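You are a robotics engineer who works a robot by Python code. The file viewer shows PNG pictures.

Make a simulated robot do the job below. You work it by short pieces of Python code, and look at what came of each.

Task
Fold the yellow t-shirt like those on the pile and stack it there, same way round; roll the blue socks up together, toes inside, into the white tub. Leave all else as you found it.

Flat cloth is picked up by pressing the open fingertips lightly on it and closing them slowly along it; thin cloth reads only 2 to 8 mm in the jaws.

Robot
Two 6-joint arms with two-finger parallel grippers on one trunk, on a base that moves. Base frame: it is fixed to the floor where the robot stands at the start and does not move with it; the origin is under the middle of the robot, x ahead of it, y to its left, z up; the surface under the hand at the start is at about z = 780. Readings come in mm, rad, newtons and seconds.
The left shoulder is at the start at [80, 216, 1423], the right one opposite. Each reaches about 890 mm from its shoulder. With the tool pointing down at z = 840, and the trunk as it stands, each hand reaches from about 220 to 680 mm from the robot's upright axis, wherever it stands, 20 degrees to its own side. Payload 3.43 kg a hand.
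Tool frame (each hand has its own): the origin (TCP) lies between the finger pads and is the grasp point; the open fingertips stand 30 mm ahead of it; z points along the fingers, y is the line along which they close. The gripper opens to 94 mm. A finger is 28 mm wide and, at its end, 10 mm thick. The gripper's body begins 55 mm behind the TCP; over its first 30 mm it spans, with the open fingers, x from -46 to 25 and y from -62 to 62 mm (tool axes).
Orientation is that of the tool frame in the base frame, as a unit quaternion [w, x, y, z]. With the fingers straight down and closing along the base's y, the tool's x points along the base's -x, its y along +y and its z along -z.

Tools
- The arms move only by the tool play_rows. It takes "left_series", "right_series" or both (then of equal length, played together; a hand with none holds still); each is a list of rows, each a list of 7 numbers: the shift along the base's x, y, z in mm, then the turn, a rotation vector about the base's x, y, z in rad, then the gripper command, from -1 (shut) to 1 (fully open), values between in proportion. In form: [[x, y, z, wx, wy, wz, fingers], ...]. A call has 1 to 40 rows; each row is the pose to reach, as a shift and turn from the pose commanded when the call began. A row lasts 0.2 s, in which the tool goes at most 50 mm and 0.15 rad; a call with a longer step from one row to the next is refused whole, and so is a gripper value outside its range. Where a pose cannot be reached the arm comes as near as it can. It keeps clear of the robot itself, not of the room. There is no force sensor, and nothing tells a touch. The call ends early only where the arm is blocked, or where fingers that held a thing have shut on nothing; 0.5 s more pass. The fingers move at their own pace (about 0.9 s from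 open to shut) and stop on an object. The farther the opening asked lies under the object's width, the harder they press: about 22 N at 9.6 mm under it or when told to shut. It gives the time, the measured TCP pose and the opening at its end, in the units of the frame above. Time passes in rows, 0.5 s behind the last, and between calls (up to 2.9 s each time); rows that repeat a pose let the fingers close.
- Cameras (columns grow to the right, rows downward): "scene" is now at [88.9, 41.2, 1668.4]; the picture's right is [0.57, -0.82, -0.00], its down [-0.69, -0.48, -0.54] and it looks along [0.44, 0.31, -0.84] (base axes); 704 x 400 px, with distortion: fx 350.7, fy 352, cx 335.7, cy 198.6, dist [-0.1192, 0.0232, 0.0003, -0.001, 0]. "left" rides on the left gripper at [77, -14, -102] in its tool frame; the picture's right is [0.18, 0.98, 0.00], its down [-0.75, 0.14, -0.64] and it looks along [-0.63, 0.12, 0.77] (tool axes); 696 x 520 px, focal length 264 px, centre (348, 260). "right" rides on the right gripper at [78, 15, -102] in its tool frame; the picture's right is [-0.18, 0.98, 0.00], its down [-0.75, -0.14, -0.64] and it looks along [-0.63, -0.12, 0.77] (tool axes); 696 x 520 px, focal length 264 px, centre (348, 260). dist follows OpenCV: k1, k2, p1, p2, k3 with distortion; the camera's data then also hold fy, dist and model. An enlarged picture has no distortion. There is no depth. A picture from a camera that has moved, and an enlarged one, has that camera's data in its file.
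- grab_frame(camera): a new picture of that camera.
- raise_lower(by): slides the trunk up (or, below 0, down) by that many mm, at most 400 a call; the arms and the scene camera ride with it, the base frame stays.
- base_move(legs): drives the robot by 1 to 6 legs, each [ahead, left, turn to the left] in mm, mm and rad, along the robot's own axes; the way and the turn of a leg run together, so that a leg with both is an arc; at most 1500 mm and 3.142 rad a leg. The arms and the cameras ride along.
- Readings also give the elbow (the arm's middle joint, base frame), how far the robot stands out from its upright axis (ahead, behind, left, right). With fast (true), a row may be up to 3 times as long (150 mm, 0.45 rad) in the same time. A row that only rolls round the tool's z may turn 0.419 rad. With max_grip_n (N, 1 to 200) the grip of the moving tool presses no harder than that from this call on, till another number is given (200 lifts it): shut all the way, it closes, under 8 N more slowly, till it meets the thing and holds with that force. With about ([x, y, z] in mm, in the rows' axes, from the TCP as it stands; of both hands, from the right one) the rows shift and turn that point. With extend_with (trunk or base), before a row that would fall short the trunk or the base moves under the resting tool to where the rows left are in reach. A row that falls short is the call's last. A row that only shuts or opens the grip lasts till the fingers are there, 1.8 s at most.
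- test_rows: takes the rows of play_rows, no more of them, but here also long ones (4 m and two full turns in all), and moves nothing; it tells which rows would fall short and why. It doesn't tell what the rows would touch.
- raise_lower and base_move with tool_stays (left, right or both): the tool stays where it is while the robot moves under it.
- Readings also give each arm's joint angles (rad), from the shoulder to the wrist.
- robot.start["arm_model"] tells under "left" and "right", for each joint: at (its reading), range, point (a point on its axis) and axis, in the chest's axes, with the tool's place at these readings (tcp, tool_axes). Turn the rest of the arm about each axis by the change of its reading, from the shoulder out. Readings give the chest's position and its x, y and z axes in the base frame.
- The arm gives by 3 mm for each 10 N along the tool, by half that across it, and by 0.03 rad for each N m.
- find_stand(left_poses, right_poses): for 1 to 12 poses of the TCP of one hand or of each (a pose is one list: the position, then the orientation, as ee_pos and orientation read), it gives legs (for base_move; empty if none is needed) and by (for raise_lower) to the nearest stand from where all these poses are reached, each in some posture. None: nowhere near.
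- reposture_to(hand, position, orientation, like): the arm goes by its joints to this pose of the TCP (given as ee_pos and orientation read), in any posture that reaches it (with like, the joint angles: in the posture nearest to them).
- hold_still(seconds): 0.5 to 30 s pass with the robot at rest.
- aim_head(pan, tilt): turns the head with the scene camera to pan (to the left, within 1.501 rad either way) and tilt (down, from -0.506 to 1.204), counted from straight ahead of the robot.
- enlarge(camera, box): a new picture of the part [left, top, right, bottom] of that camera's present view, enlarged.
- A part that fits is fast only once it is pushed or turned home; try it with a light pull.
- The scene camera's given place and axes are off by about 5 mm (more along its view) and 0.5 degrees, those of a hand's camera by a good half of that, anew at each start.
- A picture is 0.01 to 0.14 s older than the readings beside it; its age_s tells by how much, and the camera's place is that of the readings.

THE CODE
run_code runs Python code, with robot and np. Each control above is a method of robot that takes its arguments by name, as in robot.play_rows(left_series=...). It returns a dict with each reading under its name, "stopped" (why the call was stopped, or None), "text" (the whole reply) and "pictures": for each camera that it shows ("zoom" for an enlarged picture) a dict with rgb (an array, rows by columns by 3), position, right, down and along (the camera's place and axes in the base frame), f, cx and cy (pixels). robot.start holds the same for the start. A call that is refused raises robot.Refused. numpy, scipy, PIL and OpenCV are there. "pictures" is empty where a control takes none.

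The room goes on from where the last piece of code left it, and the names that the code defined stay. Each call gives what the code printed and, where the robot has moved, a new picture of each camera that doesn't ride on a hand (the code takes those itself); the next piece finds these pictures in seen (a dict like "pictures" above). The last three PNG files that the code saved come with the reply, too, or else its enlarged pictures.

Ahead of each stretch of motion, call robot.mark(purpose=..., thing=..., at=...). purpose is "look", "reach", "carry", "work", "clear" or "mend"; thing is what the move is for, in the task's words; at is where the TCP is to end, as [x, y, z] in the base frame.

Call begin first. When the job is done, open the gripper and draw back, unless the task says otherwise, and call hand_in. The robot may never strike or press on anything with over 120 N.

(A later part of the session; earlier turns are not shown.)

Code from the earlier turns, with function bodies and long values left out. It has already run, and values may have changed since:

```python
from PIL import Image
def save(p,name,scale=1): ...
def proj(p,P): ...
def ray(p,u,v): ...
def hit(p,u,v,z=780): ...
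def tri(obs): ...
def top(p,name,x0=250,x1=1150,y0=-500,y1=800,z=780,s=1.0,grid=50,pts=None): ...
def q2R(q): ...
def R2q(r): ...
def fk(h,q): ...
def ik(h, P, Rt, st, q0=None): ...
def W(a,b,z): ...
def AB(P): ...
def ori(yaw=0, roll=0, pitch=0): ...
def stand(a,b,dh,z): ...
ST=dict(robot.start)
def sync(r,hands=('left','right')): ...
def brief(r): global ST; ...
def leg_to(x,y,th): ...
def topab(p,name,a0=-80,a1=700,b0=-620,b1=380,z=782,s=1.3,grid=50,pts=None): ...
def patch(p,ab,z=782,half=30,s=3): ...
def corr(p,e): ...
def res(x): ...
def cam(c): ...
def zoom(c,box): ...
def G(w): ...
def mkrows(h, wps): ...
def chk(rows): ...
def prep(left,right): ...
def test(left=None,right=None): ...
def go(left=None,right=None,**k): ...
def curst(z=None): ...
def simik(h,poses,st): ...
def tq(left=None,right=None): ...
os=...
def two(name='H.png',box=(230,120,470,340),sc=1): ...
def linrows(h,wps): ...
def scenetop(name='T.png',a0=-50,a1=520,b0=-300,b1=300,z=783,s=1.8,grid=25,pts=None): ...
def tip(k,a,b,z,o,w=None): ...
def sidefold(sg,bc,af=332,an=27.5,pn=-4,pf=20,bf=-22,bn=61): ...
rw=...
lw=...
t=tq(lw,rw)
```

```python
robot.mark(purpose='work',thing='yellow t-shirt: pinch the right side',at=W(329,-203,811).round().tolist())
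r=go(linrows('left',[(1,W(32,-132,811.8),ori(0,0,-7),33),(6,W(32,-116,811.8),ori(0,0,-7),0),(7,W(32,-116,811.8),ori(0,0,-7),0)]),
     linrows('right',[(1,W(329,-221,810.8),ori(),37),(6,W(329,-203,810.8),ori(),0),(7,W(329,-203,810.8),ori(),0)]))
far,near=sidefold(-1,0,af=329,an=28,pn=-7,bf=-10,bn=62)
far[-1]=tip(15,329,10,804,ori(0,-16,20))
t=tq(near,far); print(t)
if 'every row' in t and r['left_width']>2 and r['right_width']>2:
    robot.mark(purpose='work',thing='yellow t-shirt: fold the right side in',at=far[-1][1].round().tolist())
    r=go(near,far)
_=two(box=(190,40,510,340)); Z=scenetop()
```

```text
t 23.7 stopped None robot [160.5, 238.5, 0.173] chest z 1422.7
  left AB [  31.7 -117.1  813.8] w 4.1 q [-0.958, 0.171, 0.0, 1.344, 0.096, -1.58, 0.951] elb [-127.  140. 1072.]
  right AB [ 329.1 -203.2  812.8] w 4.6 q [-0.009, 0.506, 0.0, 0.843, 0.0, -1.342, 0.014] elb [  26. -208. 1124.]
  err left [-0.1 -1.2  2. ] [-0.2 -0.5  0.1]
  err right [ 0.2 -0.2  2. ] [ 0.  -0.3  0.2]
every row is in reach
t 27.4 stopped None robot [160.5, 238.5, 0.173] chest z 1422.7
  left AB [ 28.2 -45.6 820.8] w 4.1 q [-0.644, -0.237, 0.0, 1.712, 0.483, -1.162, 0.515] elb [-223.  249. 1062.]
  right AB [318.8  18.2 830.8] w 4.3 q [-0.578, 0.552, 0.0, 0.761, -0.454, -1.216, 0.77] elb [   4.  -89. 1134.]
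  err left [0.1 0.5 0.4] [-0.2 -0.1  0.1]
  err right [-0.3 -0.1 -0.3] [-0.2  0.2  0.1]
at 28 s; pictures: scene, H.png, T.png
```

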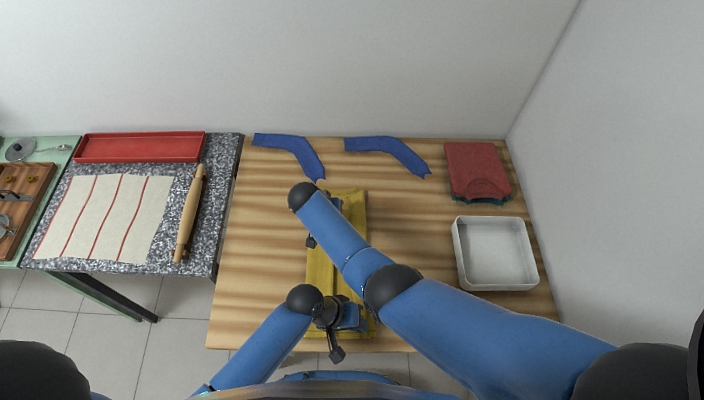

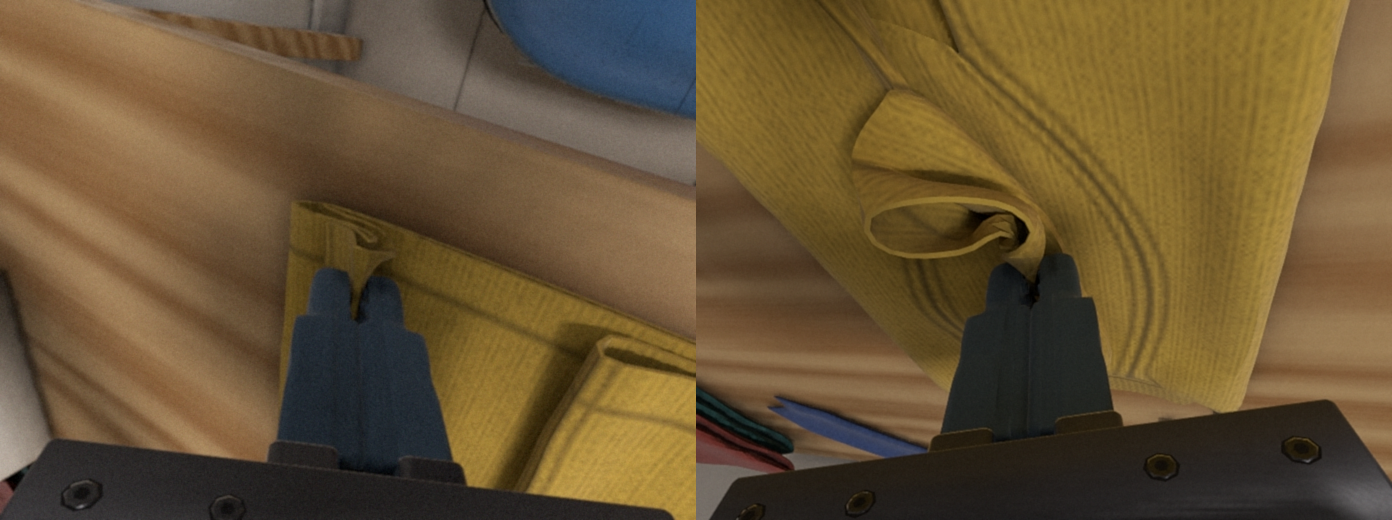

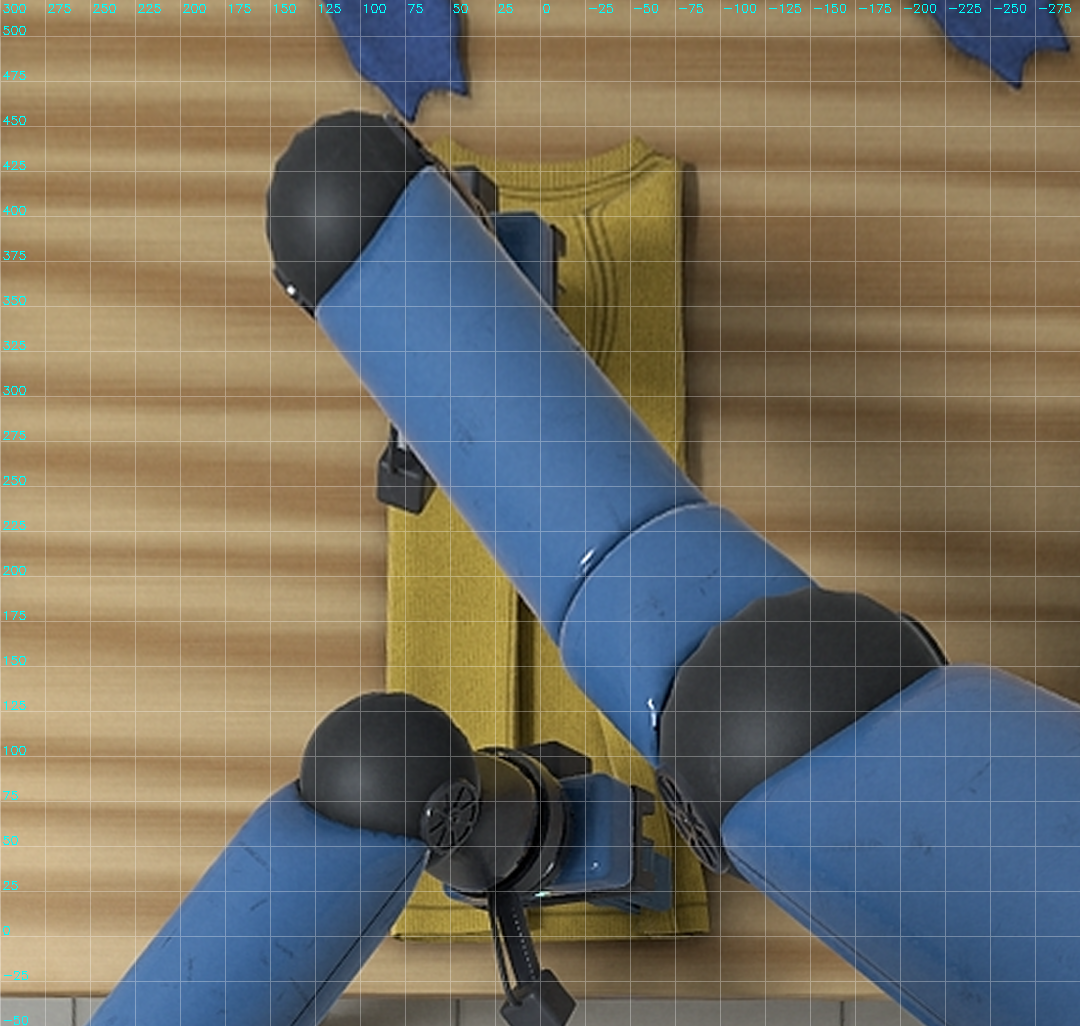

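```python
far=[tip(3,329,28,810,ori(0,-8,20),44),tip(5,331,40,806,ori(0,-2,21)),tip(9,332,90,805,ori(0,-1,24))]
near=[tip(1,28,-55,795,ori(0,-32,0)),tip(4,28,-36,803,ori(0,-16,0),40),tip(9,26,-34,800,ori(0,-12,0))]
t=tq(near,far); print(t)
if 'every row' in t:
    robot.mark(purpose='work',thing='yellow t-shirt: let go and smooth the right flap',at=far[-1][1].round().tolist())
    r=go(near,far)
_=two(box=(100,40,600,340)); Z=scenetop()
```

```text
right hand would fall short: row 8 (row 8: the arm would meet the other arm; short by 10.0 mm and 0.017 rad; another posture of the arm reaches the last pose; with extend
at 28 s; pictures: scene, H.png, T.png
```

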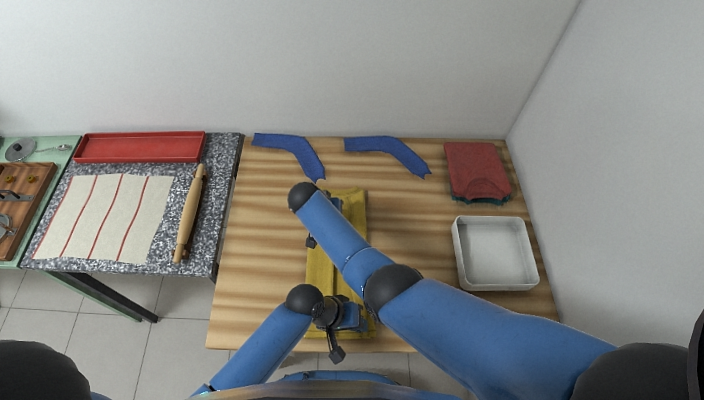

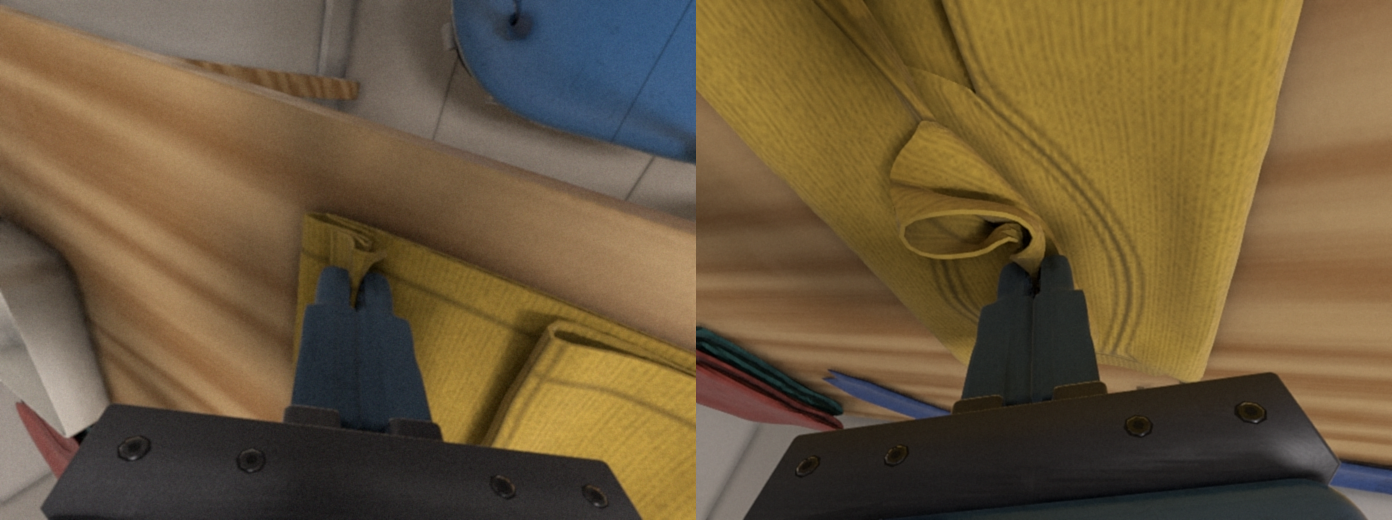

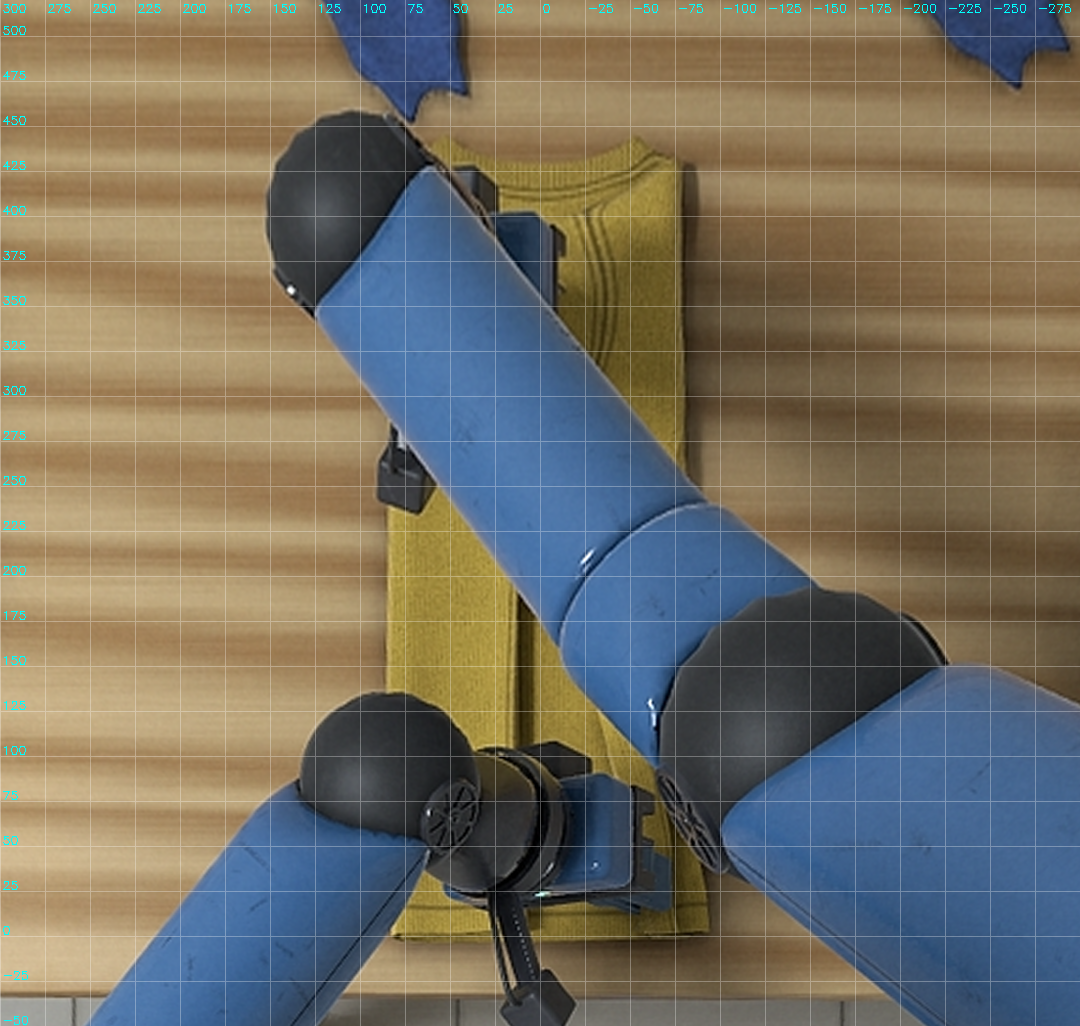

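```python
far=[tip(3,329,28,810,ori(0,-8,19),44),tip(5,331,40,806,ori(0,-3,18)),tip(9,332,90,805,ori(0,-2,21))]
near=[tip(1,28,-55,795,ori(0,-32,0)),tip(4,28,-36,804,ori(0,-18,0),40),tip(9,27,-35,803,ori(0,-17,0))]
t=tq(near,far); print(t)
if 'every row' in t:
    robot.mark(purpose='work',thing='yellow t-shirt: let go and smooth the right flap',at=far[-1][1].round().tolist())
    r=go(near,far)
    _=two(box=(100,40,600,340)); Z=scenetop()
```

```text
every row is in reach
t 29.9 stopped None robot [160.5, 238.5, 0.173] chest z 1422.7
  left AB [ 26.9 -26.4 832.1] w 40.0 q [-0.733, -0.202, 0.0, 1.789, 0.222, -1.389, 0.712] elb [-212.  244. 1060.]
  right AB [321.4  91.  833.3] w 44.3 q [-0.618, 0.586, 0.0, 0.728, -0.278, -1.051, 0.733] elb [   6.  -76. 1141.]
  err left [-0.1 -0.1  0.4] [ 0.  -0.2  0.2]
  err right [ 0.1 -0.   0.3] [-0.1  0.1  0.2]
at 30 s; pictures: scene, H.png, T.png
```

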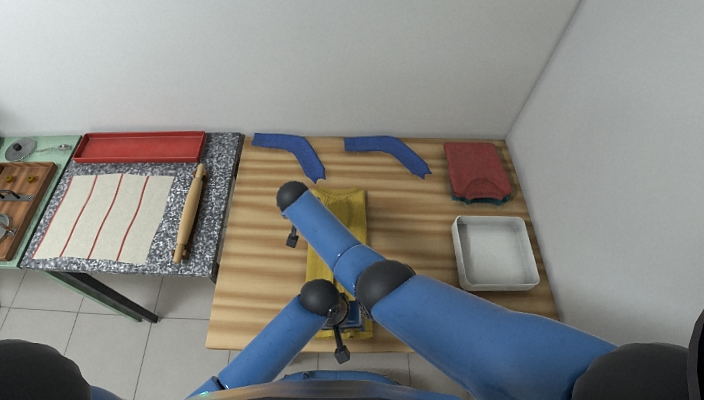

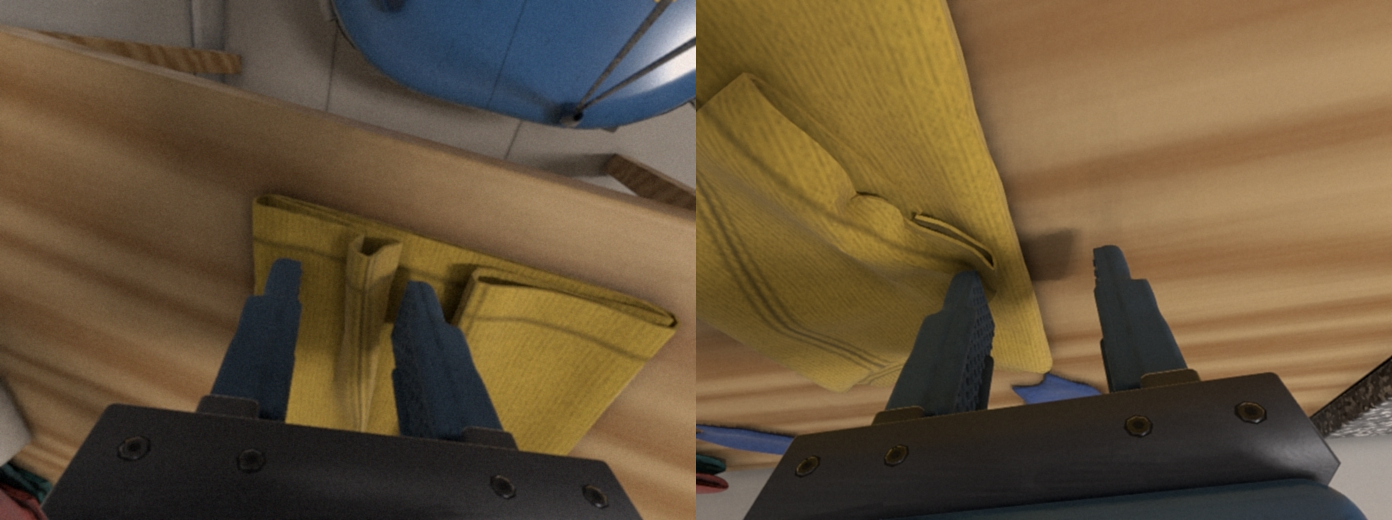

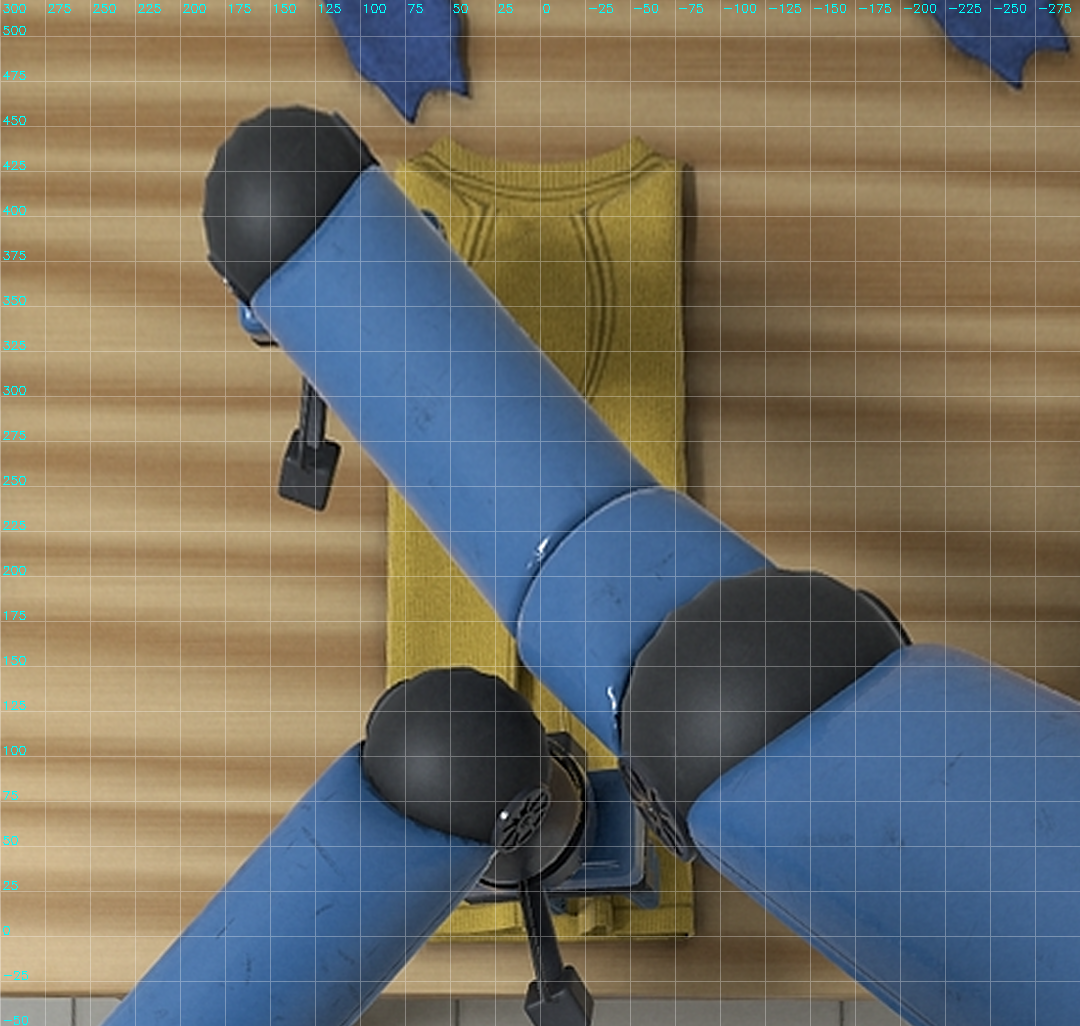

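```python
def oL(roll=0,pitch=0): return ori(-90,-roll,pitch)   # lean outward by roll
def oR(roll=0,pitch=0): return ori(90,roll,pitch)
def half(sg,o,b):
    return [tip(3,362,b,825,o(6,4)),tip(6,305,b,875,o(8,12)),tip(10,215,b,897,o(8,22)),tip(14,125,b,872,o(8,24)),tip(17,75,b,832,o(8,24)),tip(20,54,b,806,o(8,22))]
for cz in (1330,1310,1290):
    print(cz); st=curst(cz)
    ST['left_joint angles'][6]=ST['left_joint angles'][6]
    simik('left',[(w[1],w[2]) for w in [tip(0,404,62,781,oL(5,0))]+half(1,oL,62)+[tip(0,0,62,795,oL(5,0)),tip(0,20,62,783,oL(5,8))]],st)
dz=115
rw=[tip(2,332,88,835,ori(0,-1,22)),tip(7,345,-60,890,ori(35,3,14)),tip(11,360,-110,915,ori(60,5,8)),tip(21,404,-61,805+dz,oR(5,0))]
lw=[tip(3,27,-35,803,ori(0,-17,0)),tip(7,25,-32,796.5,ori(0,10,0)),tip(11,25,14,796,ori(0,10,0)),tip(13,60,45,835,ori(-10,4,0)),tip(18,250,80,910,ori(-52,-3,3)),tip(23,404,63,805+dz,oL(5,0),44)]
test(lw,rw)
```

```text
1330
   left [404.  65. 811.] e 0.0 [-0.24  0.9   0.4   0.09 -1.28 -1.36] elb [ 116.  150. 1136.] wr [ 404.   82. 1015.]
   left [360.  65. 855.] e 0.0 [-0.25  0.57  1.16  0.08 -1.63 -1.32] elb [  36.  165. 1045.] wr [ 346.   87. 1058.]
   left [299.  66. 904.] e 0.0 [-0.28  0.34  1.67  0.08 -1.77 -1.28] elb [ -35.  178. 1001.] wr [ 257.   95. 1103.]
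   left [204.  66. 925.] e 0.0 [-0.39  0.04  2.11 -0.01 -1.74 -1.22] elb [-137.  202.  969.] wr [ 128.   95. 1113.]
   left [113.  66. 899.] e 0.0 [-0.54 -0.24  2.29 -0.08 -1.62 -1.09] elb [-227.  246.  969.] wr [  30.   95. 1085.]
   left [ 63.  66. 859.] e 0.0 [-0.66 -0.4   2.28 -0.14 -1.47 -0.96] elb [-269.  285.  982.] wr [ -20.   95. 1045.]
   left [ 43.  66. 834.] e 0.0 [-0.7  -0.44  2.24 -0.13 -1.41 -0.91] elb [-277.  298.  987.] wr [ -33.   95. 1022.]
   left [ -0.  65. 825.] e 0.0 [-0.65 -0.34  2.19  0.07 -1.8  -0.91] elb [-252.  272.  976.] wr [   0.   82. 1029.]
   left [ 16.  65. 813.] e 0.0 [-0.68 -0.37  2.17 -0.02 -1.64 -0.9 ] elb [-260.  282.  979.] wr [ -13.   82. 1015.]
1310
   left [404.  65. 811.] e 0.0 [-0.24  0.84  0.59  0.09 -1.41 -1.35] elb [ 103.  153. 1096.] wr [ 404.   82. 1015.]
   left [360.  65. 855.] e 0.0 [-0.25  0.58  1.21  0.09 -1.69 -1.31] elb [  37.  165. 1026.] wr [ 346.   87. 1058.]
   left [299.  66. 904.] e 0.0 [-0.28  0.36  1.71  0.08 -1.83 -1.28] elb [-29. 176. 984.] wr [ 257.   95. 1103.]
   left [204.  66. 925.] e 0.0 [-0.39  0.07  2.15 -0.01 -1.81 -1.22] elb [-128.  198.  951.] wr [ 128.   95. 1113.]
   left [113.  66. 899.] e 0.0 [-0.54 -0.21  2.34 -0.08 -1.69 -1.1 ] elb [-219.  241.  948.] wr [  30.   95. 1085.]
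   left [ 63.  66. 859.] e 0.0 [-0.66 -0.38  2.34 -0.13 -1.53 -0.97] elb [-264.  282.  960.] wr [ -20.   95. 1045.]
   left [ 43.  66. 834.] e 0.0 [-0.7  -0.43  2.3  -0.13 -1.48 -0.92] elb [-275.  296.  966.] wr [ -33.   95. 1022.]
   left [ -0.  65. 825.] e 0.0 [-0.65 -0.33  2.25  0.07 -1.87 -0.9 ] elb [-249.  269.  955.] wr [   0.   82. 1029.]
   left [ 16.  65. 813.] e 0.0 [-0.68 -0.36  2.23 -0.02 -1.7  -0.9 ] elb [-258.  280.  958.] wr [ -13.   82. 1015.]
1290
   left [404.  65. 811.] e 0.0 [-0.24  0.81  0.71  0.09 -1.5  -1.35] elb [  97.  155. 1068.] wr [ 404.   82. 1015.]
   left [360.  65. 855.] e 0.0 [-0.25  0.58  1.26  0.09 -1.75 -1.31] elb [  40.  164. 1008.] wr [ 346.   87. 1058.]
   left [299.  66. 904.] e 0.0 [-0.28  0.38  1.74  0.08 -1.88 -1.27] elb [-22. 174. 967.] wr [ 257.   95. 1103.]
   left [204.  66. 925.] e 0.0 [-0.39  0.1   2.19 -0.01 -1.88 -1.22] elb [-117.  194.  933.] wr [ 128.   95. 1113.]
   left [113.  66. 899.] e 0.0 [-0.54 -0.18  2.38 -0.09 -1.77 -1.1 ] elb [-210.  236.  927.] wr [  30.   95. 1085.]
   left [ 63.  66. 859.] e 0.0 [-0.66 -0.36  2.39 -0.13 -1.6  -0.98] elb [-259.  278.  938.] wr [ -20.   95. 1045.]
   left [ 43.  66. 834.] e 0.0 [-0.7  -0.42  2.35 -0.13 -1.55 -0.92] elb [-271.  293.  944.] wr [ -33.   95. 1022.]
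   left [ -0.  65. 825.] e 0.0 [-0.65 -0.31  2.3   0.07 -1.94 -0.9 ] elb [-244.  266.  934.] wr [   0.   82. 1029.]
   left [ 16.  65. 813.] e 0.0 [-0.68 -0.35  2.28 -0.02 -1.77 -0.9 ] elb [-254.  277.  937.] wr [ -13.   82. 1015.]
{'left': (np.float64(46.7), np.float64(0.162)), 'right': (np.float64(41.6), np.float64(0.163))}
every row is in reach
at 30 s; pictures: scene
```

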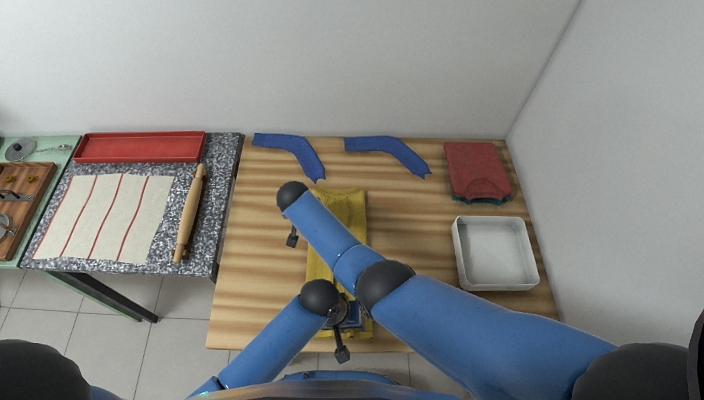

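```python
dz=108
rw=[tip(2,332,88,835,ori(0,-1,22)),tip(7,345,-60,885,ori(28,3,15)),tip(12,362,-110,910,ori(55,5,8)),tip(24,404,-61,812+dz,oR(5,0))]
lw=[tip(3,27,-35,803,ori(0,-17,0)),tip(8,25,-32,796.5,ori(0,10,0)),tip(12,25,14,796,ori(0,10,0)),tip(14,55,45,832,ori(-8,5,0)),tip(20,250,80,910,ori(-50,-3,3)),tip(27,404,63,812+dz,oL(5,0),44)]
kw,RW=prep(lw,rw); print({h:chk(v) for h,v in RW.items()})
t=tq(lw,rw); print(t)
if 'every row' in t:
    robot.mark(purpose='reach',thing='yellow t-shirt: smooth the hem corner, then the shoulders',at=W(404,63,815).round().tolist())
    r=go(lw,rw)
    r=robot.raise_lower(by=-dz); brief(r); sync(r)
    _=two(box=(100,40,600,340)); Z=scenetop()
```

```text
{'left': (np.float64(40.2), np.float64(0.139)), 'right': (np.float64(41.8), np.float64(0.132))}
every row is in reach
t 35.9 stopped None robot [160.5, 238.5, 0.173] chest z 1422.7
  left AB [403.6  66.  949.9] w 42.9 q [-0.232, 0.803, 0.0, 0.749, 0.089, -1.532, -1.346] elb [  95.  156. 1198.]
  right AB [403.6 -63.8 950.1] w 44.3 q [-0.211, 0.777, 0.0, 0.798, 0.086, -1.552, -1.353] elb [  93. -150. 1191.]
  err left [-0.5  0.3  0. ] [-0.2  0.1  0.1]
  err right [-0.4 -0.3  0.2] [ 0.1 -0.2 -0.2]
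t 37.8 stopped None robot [160.5, 238.5, 0.173] chest z 1315.1
  left AB [404.2  65.2 842.3] w 42.9 q [-0.234, 0.806, 0.0, 0.742, 0.089, -1.527, -1.344] elb [  96.  156. 1091.]
  right AB [403.4 -63.9 842.2] w 44.3 q [-0.211, 0.778, 0.0, 0.794, 0.086, -1.552, -1.353] elb [  93. -150. 1083.]
at 38 s; pictures: scene, H.png, T.png
```

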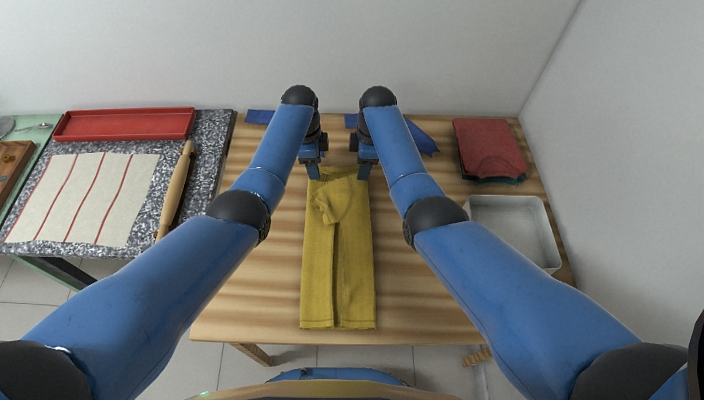

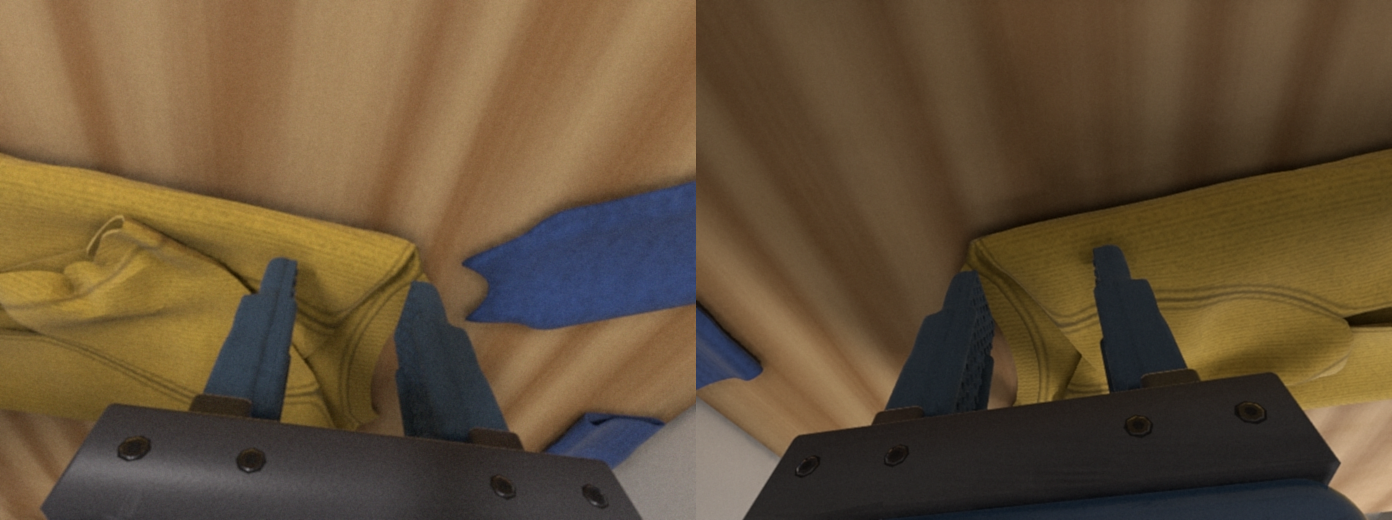

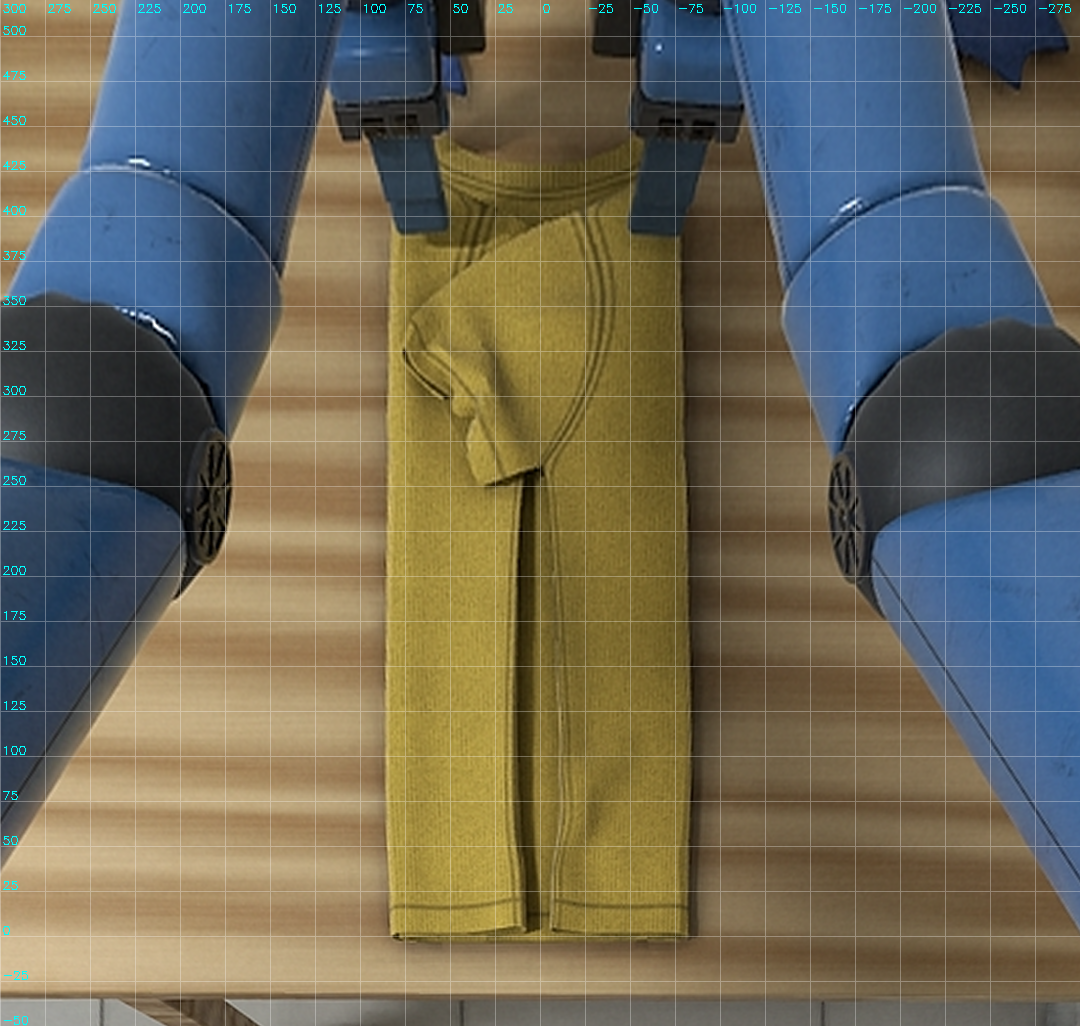

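```python
L3=cam('left');R3=cam('right')
topab(L3,'t1.png',340,480,10,120,786,5,10); topab(R3,'t2.png',340,480,-120,-10,786,5,10)
Image.fromarray(np.hstack([np.array(Image.open('t1.png')),np.array(Image.open('t2.png'))])).save('TT.png'); os.remove('t1.png'); os.remove('t2.png')
lw=[tip(4,403,62,782.5,oL(4,-2.5))]; rw=[tip(4,402,-60,782.5,oR(4,-2.5))]
t=tq(lw,rw); print(t)
if 'every row' in t:
    robot.mark(purpose='reach',thing='yellow t-shirt: shoulders',at=lw[-1][1].round().tolist())
    r=go(lw,rw); _=two(box=(190,90,510,340))
```

```text
every row is in reach
t 39.1 stopped None robot [160.5, 238.4, 0.173] chest z 1315.3
  left AB [404.3  64.  815.3] w 42.9 q [-0.241, 0.941, 0.0, 0.384, 0.073, -1.351, -1.349] elb [ 122.  147. 1132.]
  right AB [403.8 -62.1 814.6] w 44.3 q [-0.216, 0.902, 0.0, 0.461, 0.08, -1.395, -1.367] elb [ 118. -143. 1120.]
  err left [ 0.  -0.1  2.9] [ 0.3 -0.2  0.1]
  err right [0.5 0.1 2.2] [0.  0.2 0.2]
at 39 s; pictures: scene, TT.png, H.png
```

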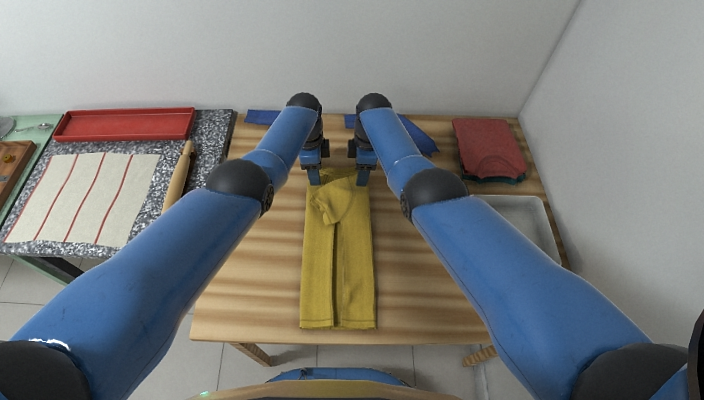

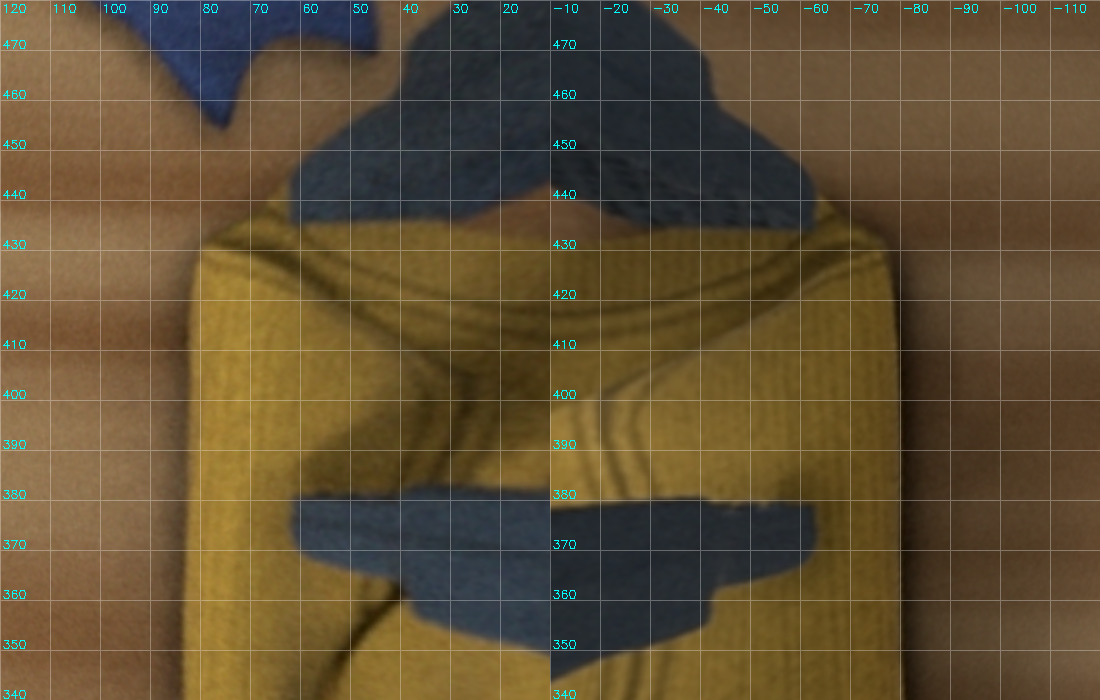

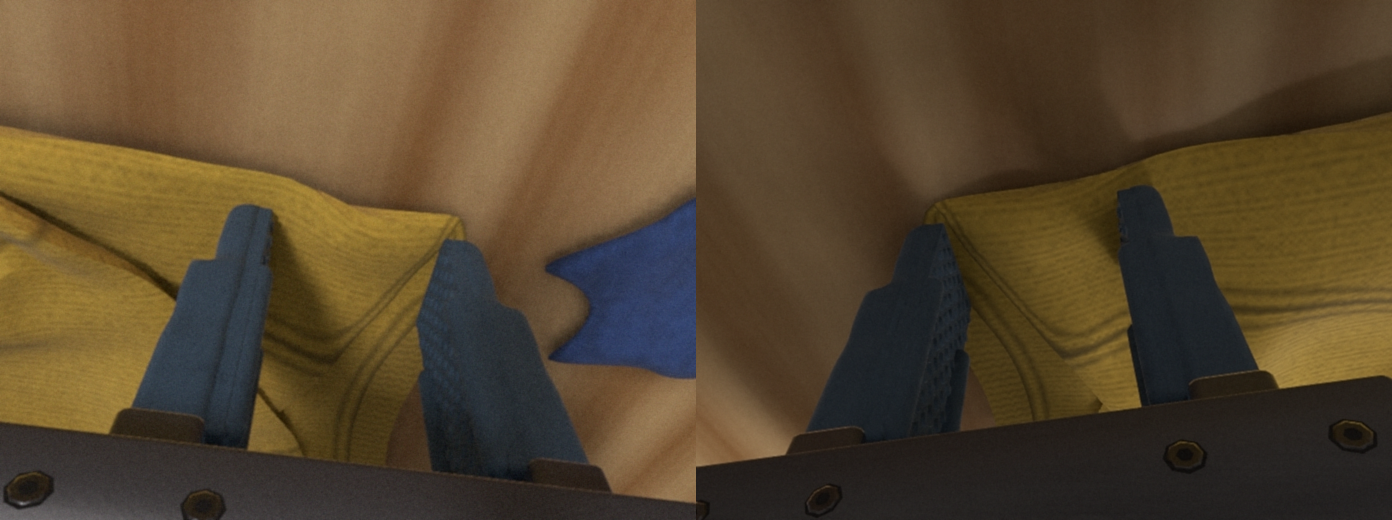

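```python
robot.mark(purpose='work',thing='yellow t-shirt: pinch the shoulders',at=W(384,64,813).round().tolist())
r=go(linrows('left',[tip(1,400.5,62,783,oL(4,-2.5),37),tip(6,384,62,783.3,oL(4,-1),0),tip(7,384,62,783.3,oL(4,-1),0)]),
     linrows('right',[tip(1,399.5,-60,782.5,oR(4,-2.5),37),tip(6,383,-60,782.8,oR(4,-1),0),tip(7,383,-60,782.8,oR(4,-1),0)]))
_=two(box=(190,90,510,340)); Z=scenetop()
def half(o,b):
    return [tip(3,362,b,822,o(5,4)),tip(6,305,b,872,o(6,11)),tip(10,215,b,897,o(7,20)),tip(14,125,b,872,o(7,23)),tip(17,77,b,834,o(7,24)),tip(20,56,b,808,o(7,24))]
test(half(oL,62),half(oR,-60))
```

```text
t 40.8 stopped None robot [160.5, 238.5, 0.173] chest z 1315.2
  left AB [386.1  63.7 815.8] w 7.3 q [-0.25, 0.763, 0.0, 0.74, 0.07, -1.503, -1.33] elb [  85.  153. 1079.]
  right AB [384.6 -61.2 815.2] w 6.5 q [-0.229, 0.733, 0.0, 0.792, 0.07, -1.527, -1.347] elb [  82. -148. 1071.]
  err left [ 1.7 -0.1  2.6] [0.1 0.1 0. ]
  err right [0.9 1.1 2.5] [-0.1 -0.1  0.5]
{'left': (np.float64(28.7), np.float64(0.046)), 'right': (np.float64(28.7), np.float64(0.046))}
every row is in reach
at 41 s; pictures: scene, H.png, T.png
```

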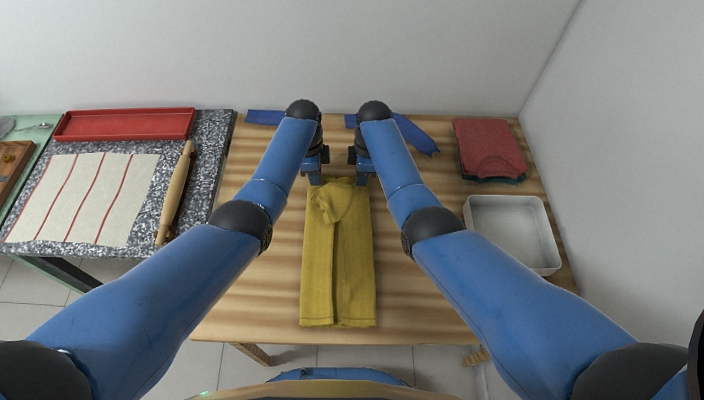

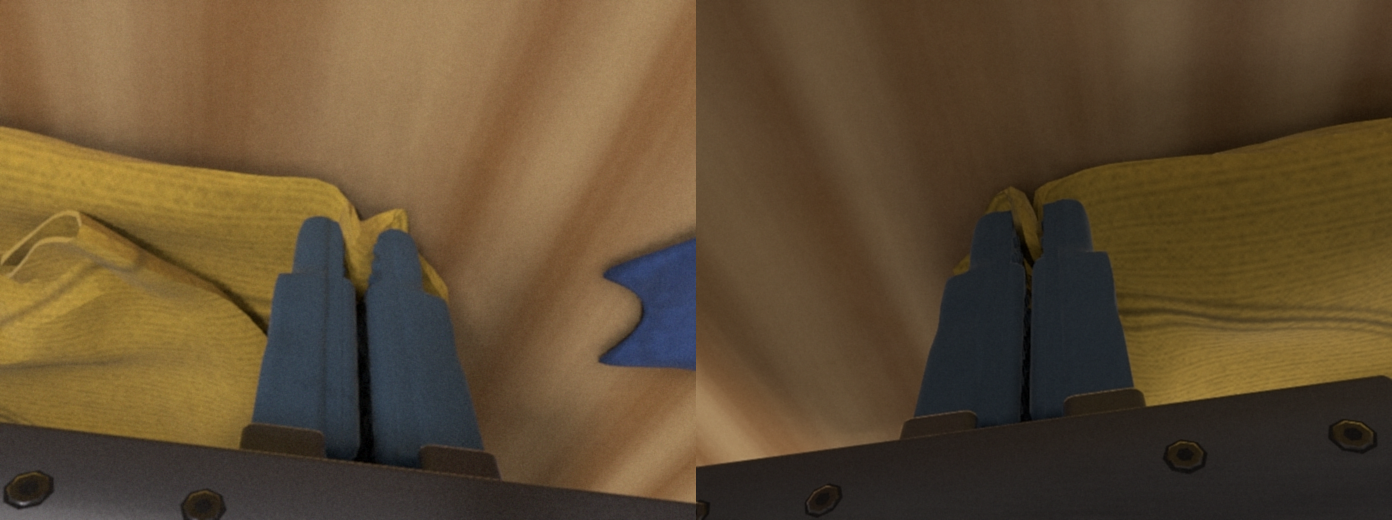

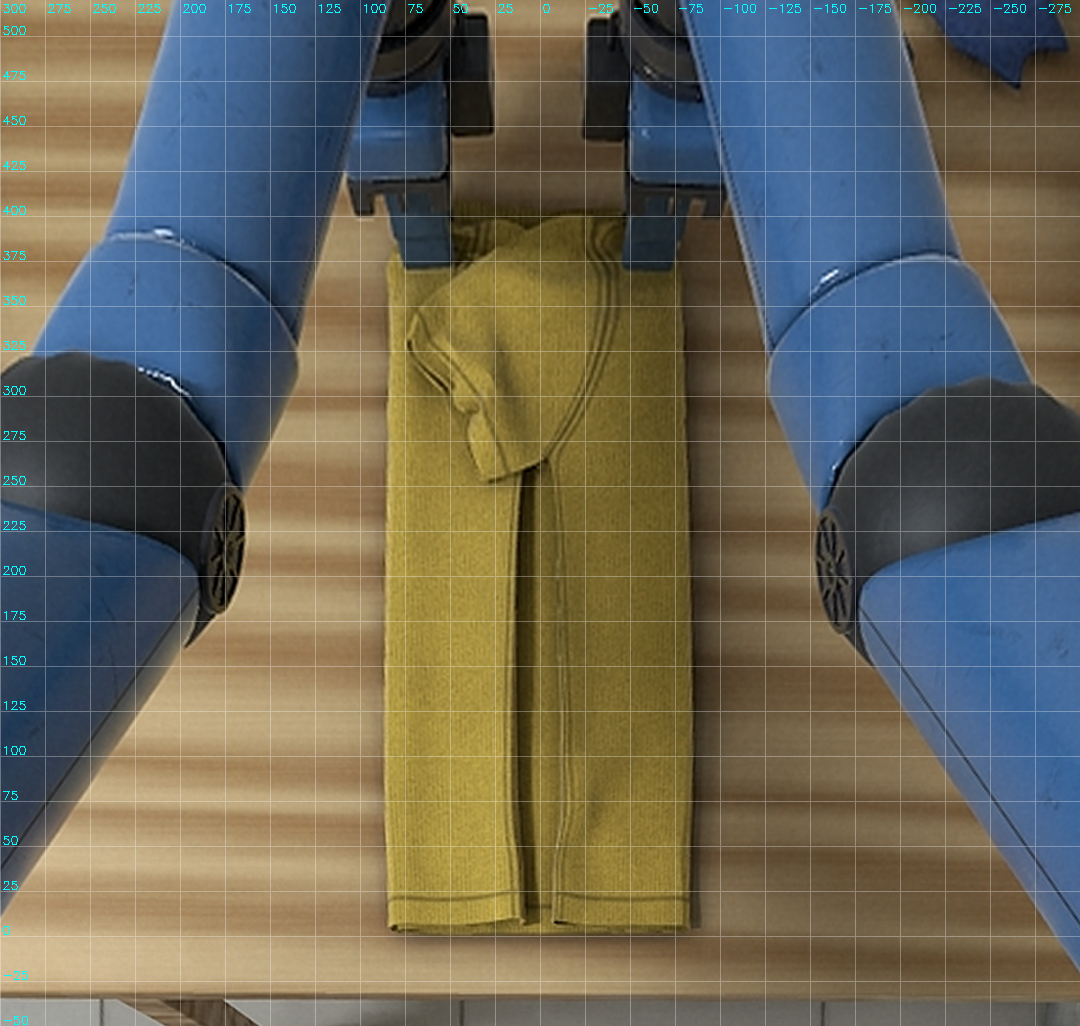

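```python
def half(o,b):
    return [tip(3,374,b,824,o(5,3)),tip(6,332,b,878,o(6,9)),tip(11,220,b,910,o(7,20)),tip(15,128,b,880,o(7,23)),tip(18,80,b,838,o(7,24)),tip(21,60,b,810,o(7,24))]
lw,rw=half(oL,62),half(oR,-60)
t=tq(lw,rw); print(t)
if 'every row' in t:
    robot.mark(purpose='work',thing='yellow t-shirt: fold in half',at=lw[-1][1].round().tolist())
    r=go(lw,rw)
    L3=cam('left');R3=cam('right'); save(L3,'L.png',1.3); save(R3,'R.png',1.3); Z=scenetop(a1=320,b0=-200,b1=200,s=2.6,z=790)
```

```text
every row is in reach
t 45.7 stopped None robot [160.5, 238.5, 0.173] chest z 1315.2
  left AB [ 47.6  66.1 837.2] w 6.5 q [-0.721, -0.429, 0.0, 2.283, -0.175, -1.461, -0.895] elb [-273.  297.  970.]
  right AB [ 48.1 -63.5 836.9] w 5.7 q [-0.684, -0.45, 0.0, 2.295, -0.161, -1.443, -0.925] elb [-278. -290.  973.]
  err left [-0.4  0.4 -0. ] [0.2 0.2 0.1]
  err right [ 0.2  0.2 -0.3] [-0.   0.3  0.5]
at 46 s; pictures: scene, L.png, R.png, T.png
```

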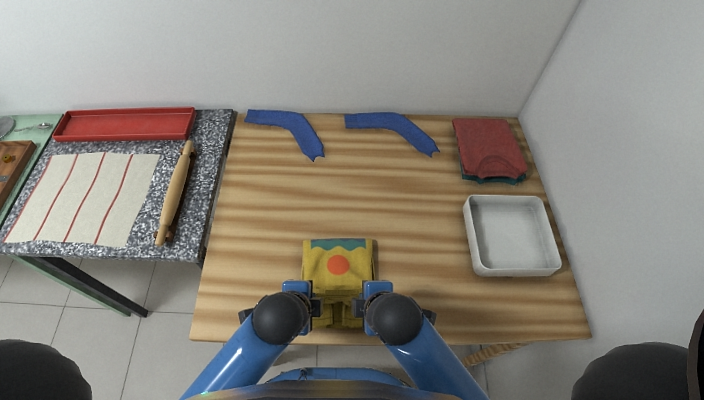

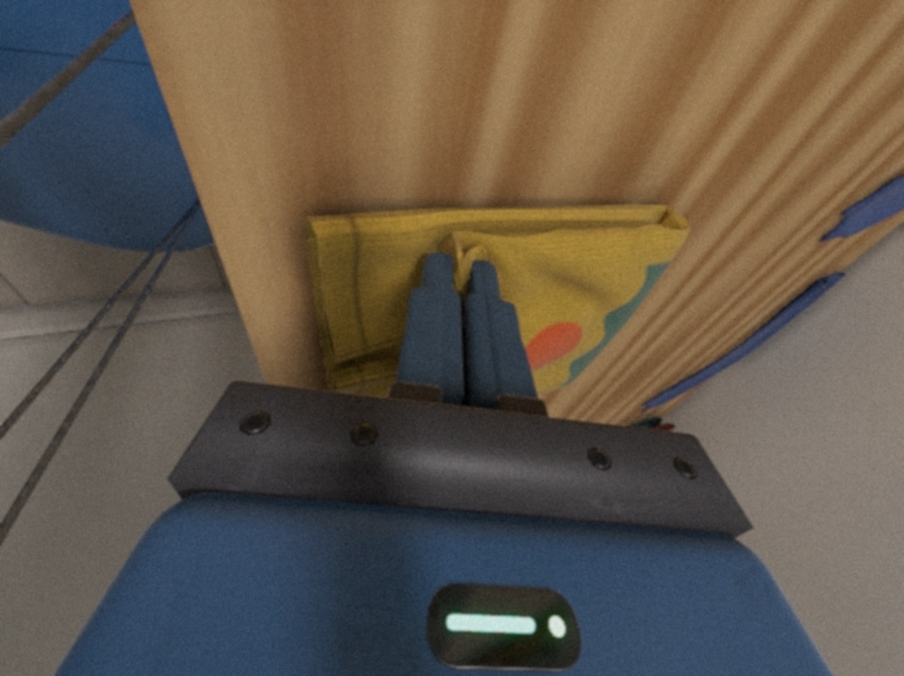

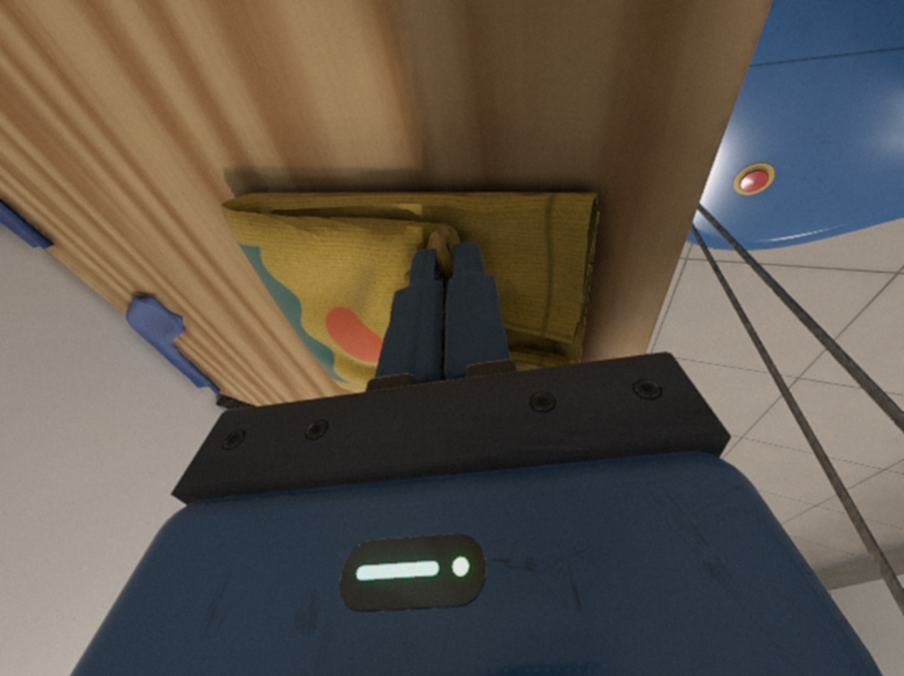

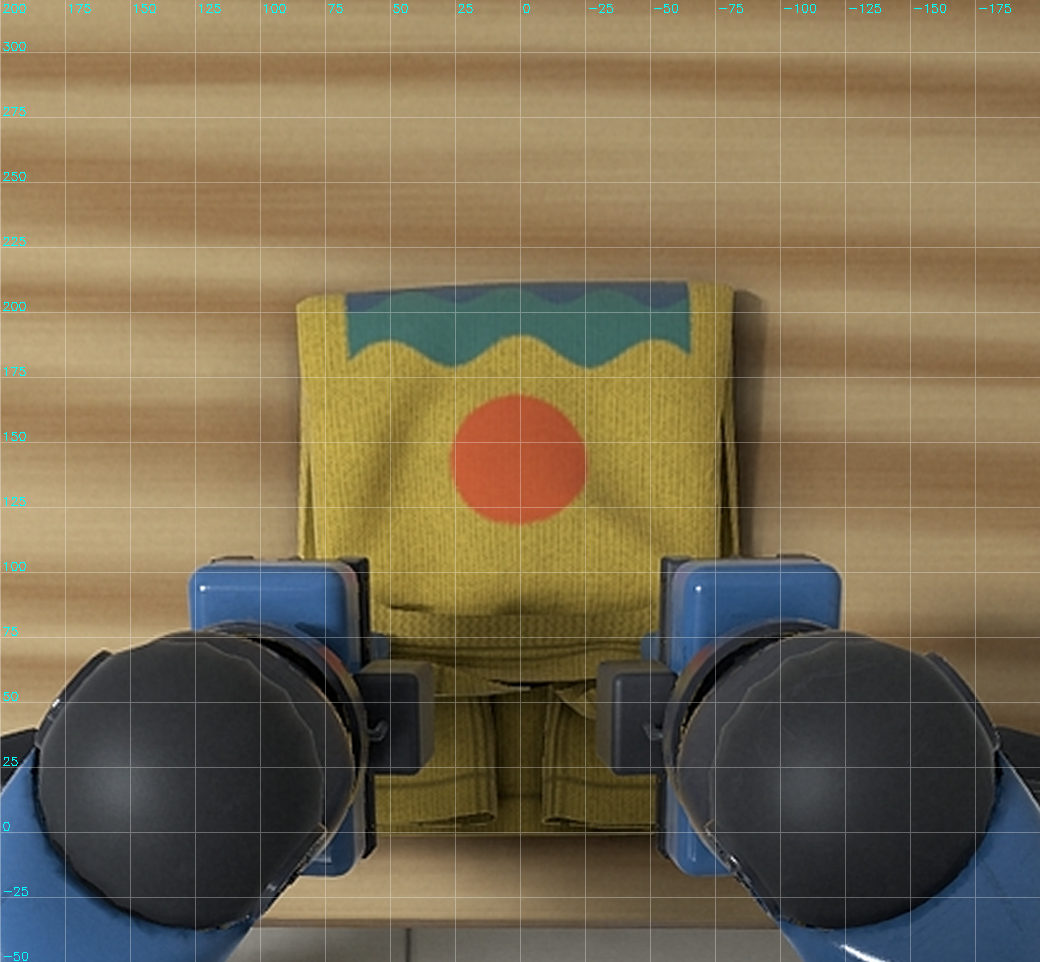

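```python
def rel(o,b): return [tip(2,48,b,806,o(6,22)),tip(5,28,b,809,o(4,8),44),tip(7,20,b,802,o(3,2)),tip(12,-24,b,799,o(3,2))]
lw,rw=rel(oL,62),rel(oR,-60)
t=tq(lw,rw); print(t)
if 'every row' in t:
    robot.mark(purpose='work',thing='yellow t-shirt: let go and smooth the collar',at=lw[-1][1].round().tolist())
    r=go(lw,rw)
    _=two(box=(100,40,600,340)); Z=scenetop(a1=320,b0=-200,b1=200,s=2.6,z=792)
```

```text
every row is in reach
t 48.6 stopped None robot [160.5, 238.5, 0.173] chest z 1315.1
  left AB [-25.9  63.8 828.4] w 44.0 q [-0.775, -0.387, 0.0, 2.286, 0.012, -1.838, -0.801] elb [-257.  292.  966.]
  right AB [-24.9 -61.1 828.6] w 43.7 q [-0.744, -0.401, 0.0, 2.297, 0.014, -1.84, -0.82] elb [-260. -284.  967.]
  err left [-0.9  0.1 -0.5] [ 0.1 -0.  -0.1]
  err right [ 0.   0.5 -0.3] [-0.2  0.2  0.3]
at 49 s; pictures: scene, H.png, T.png
```

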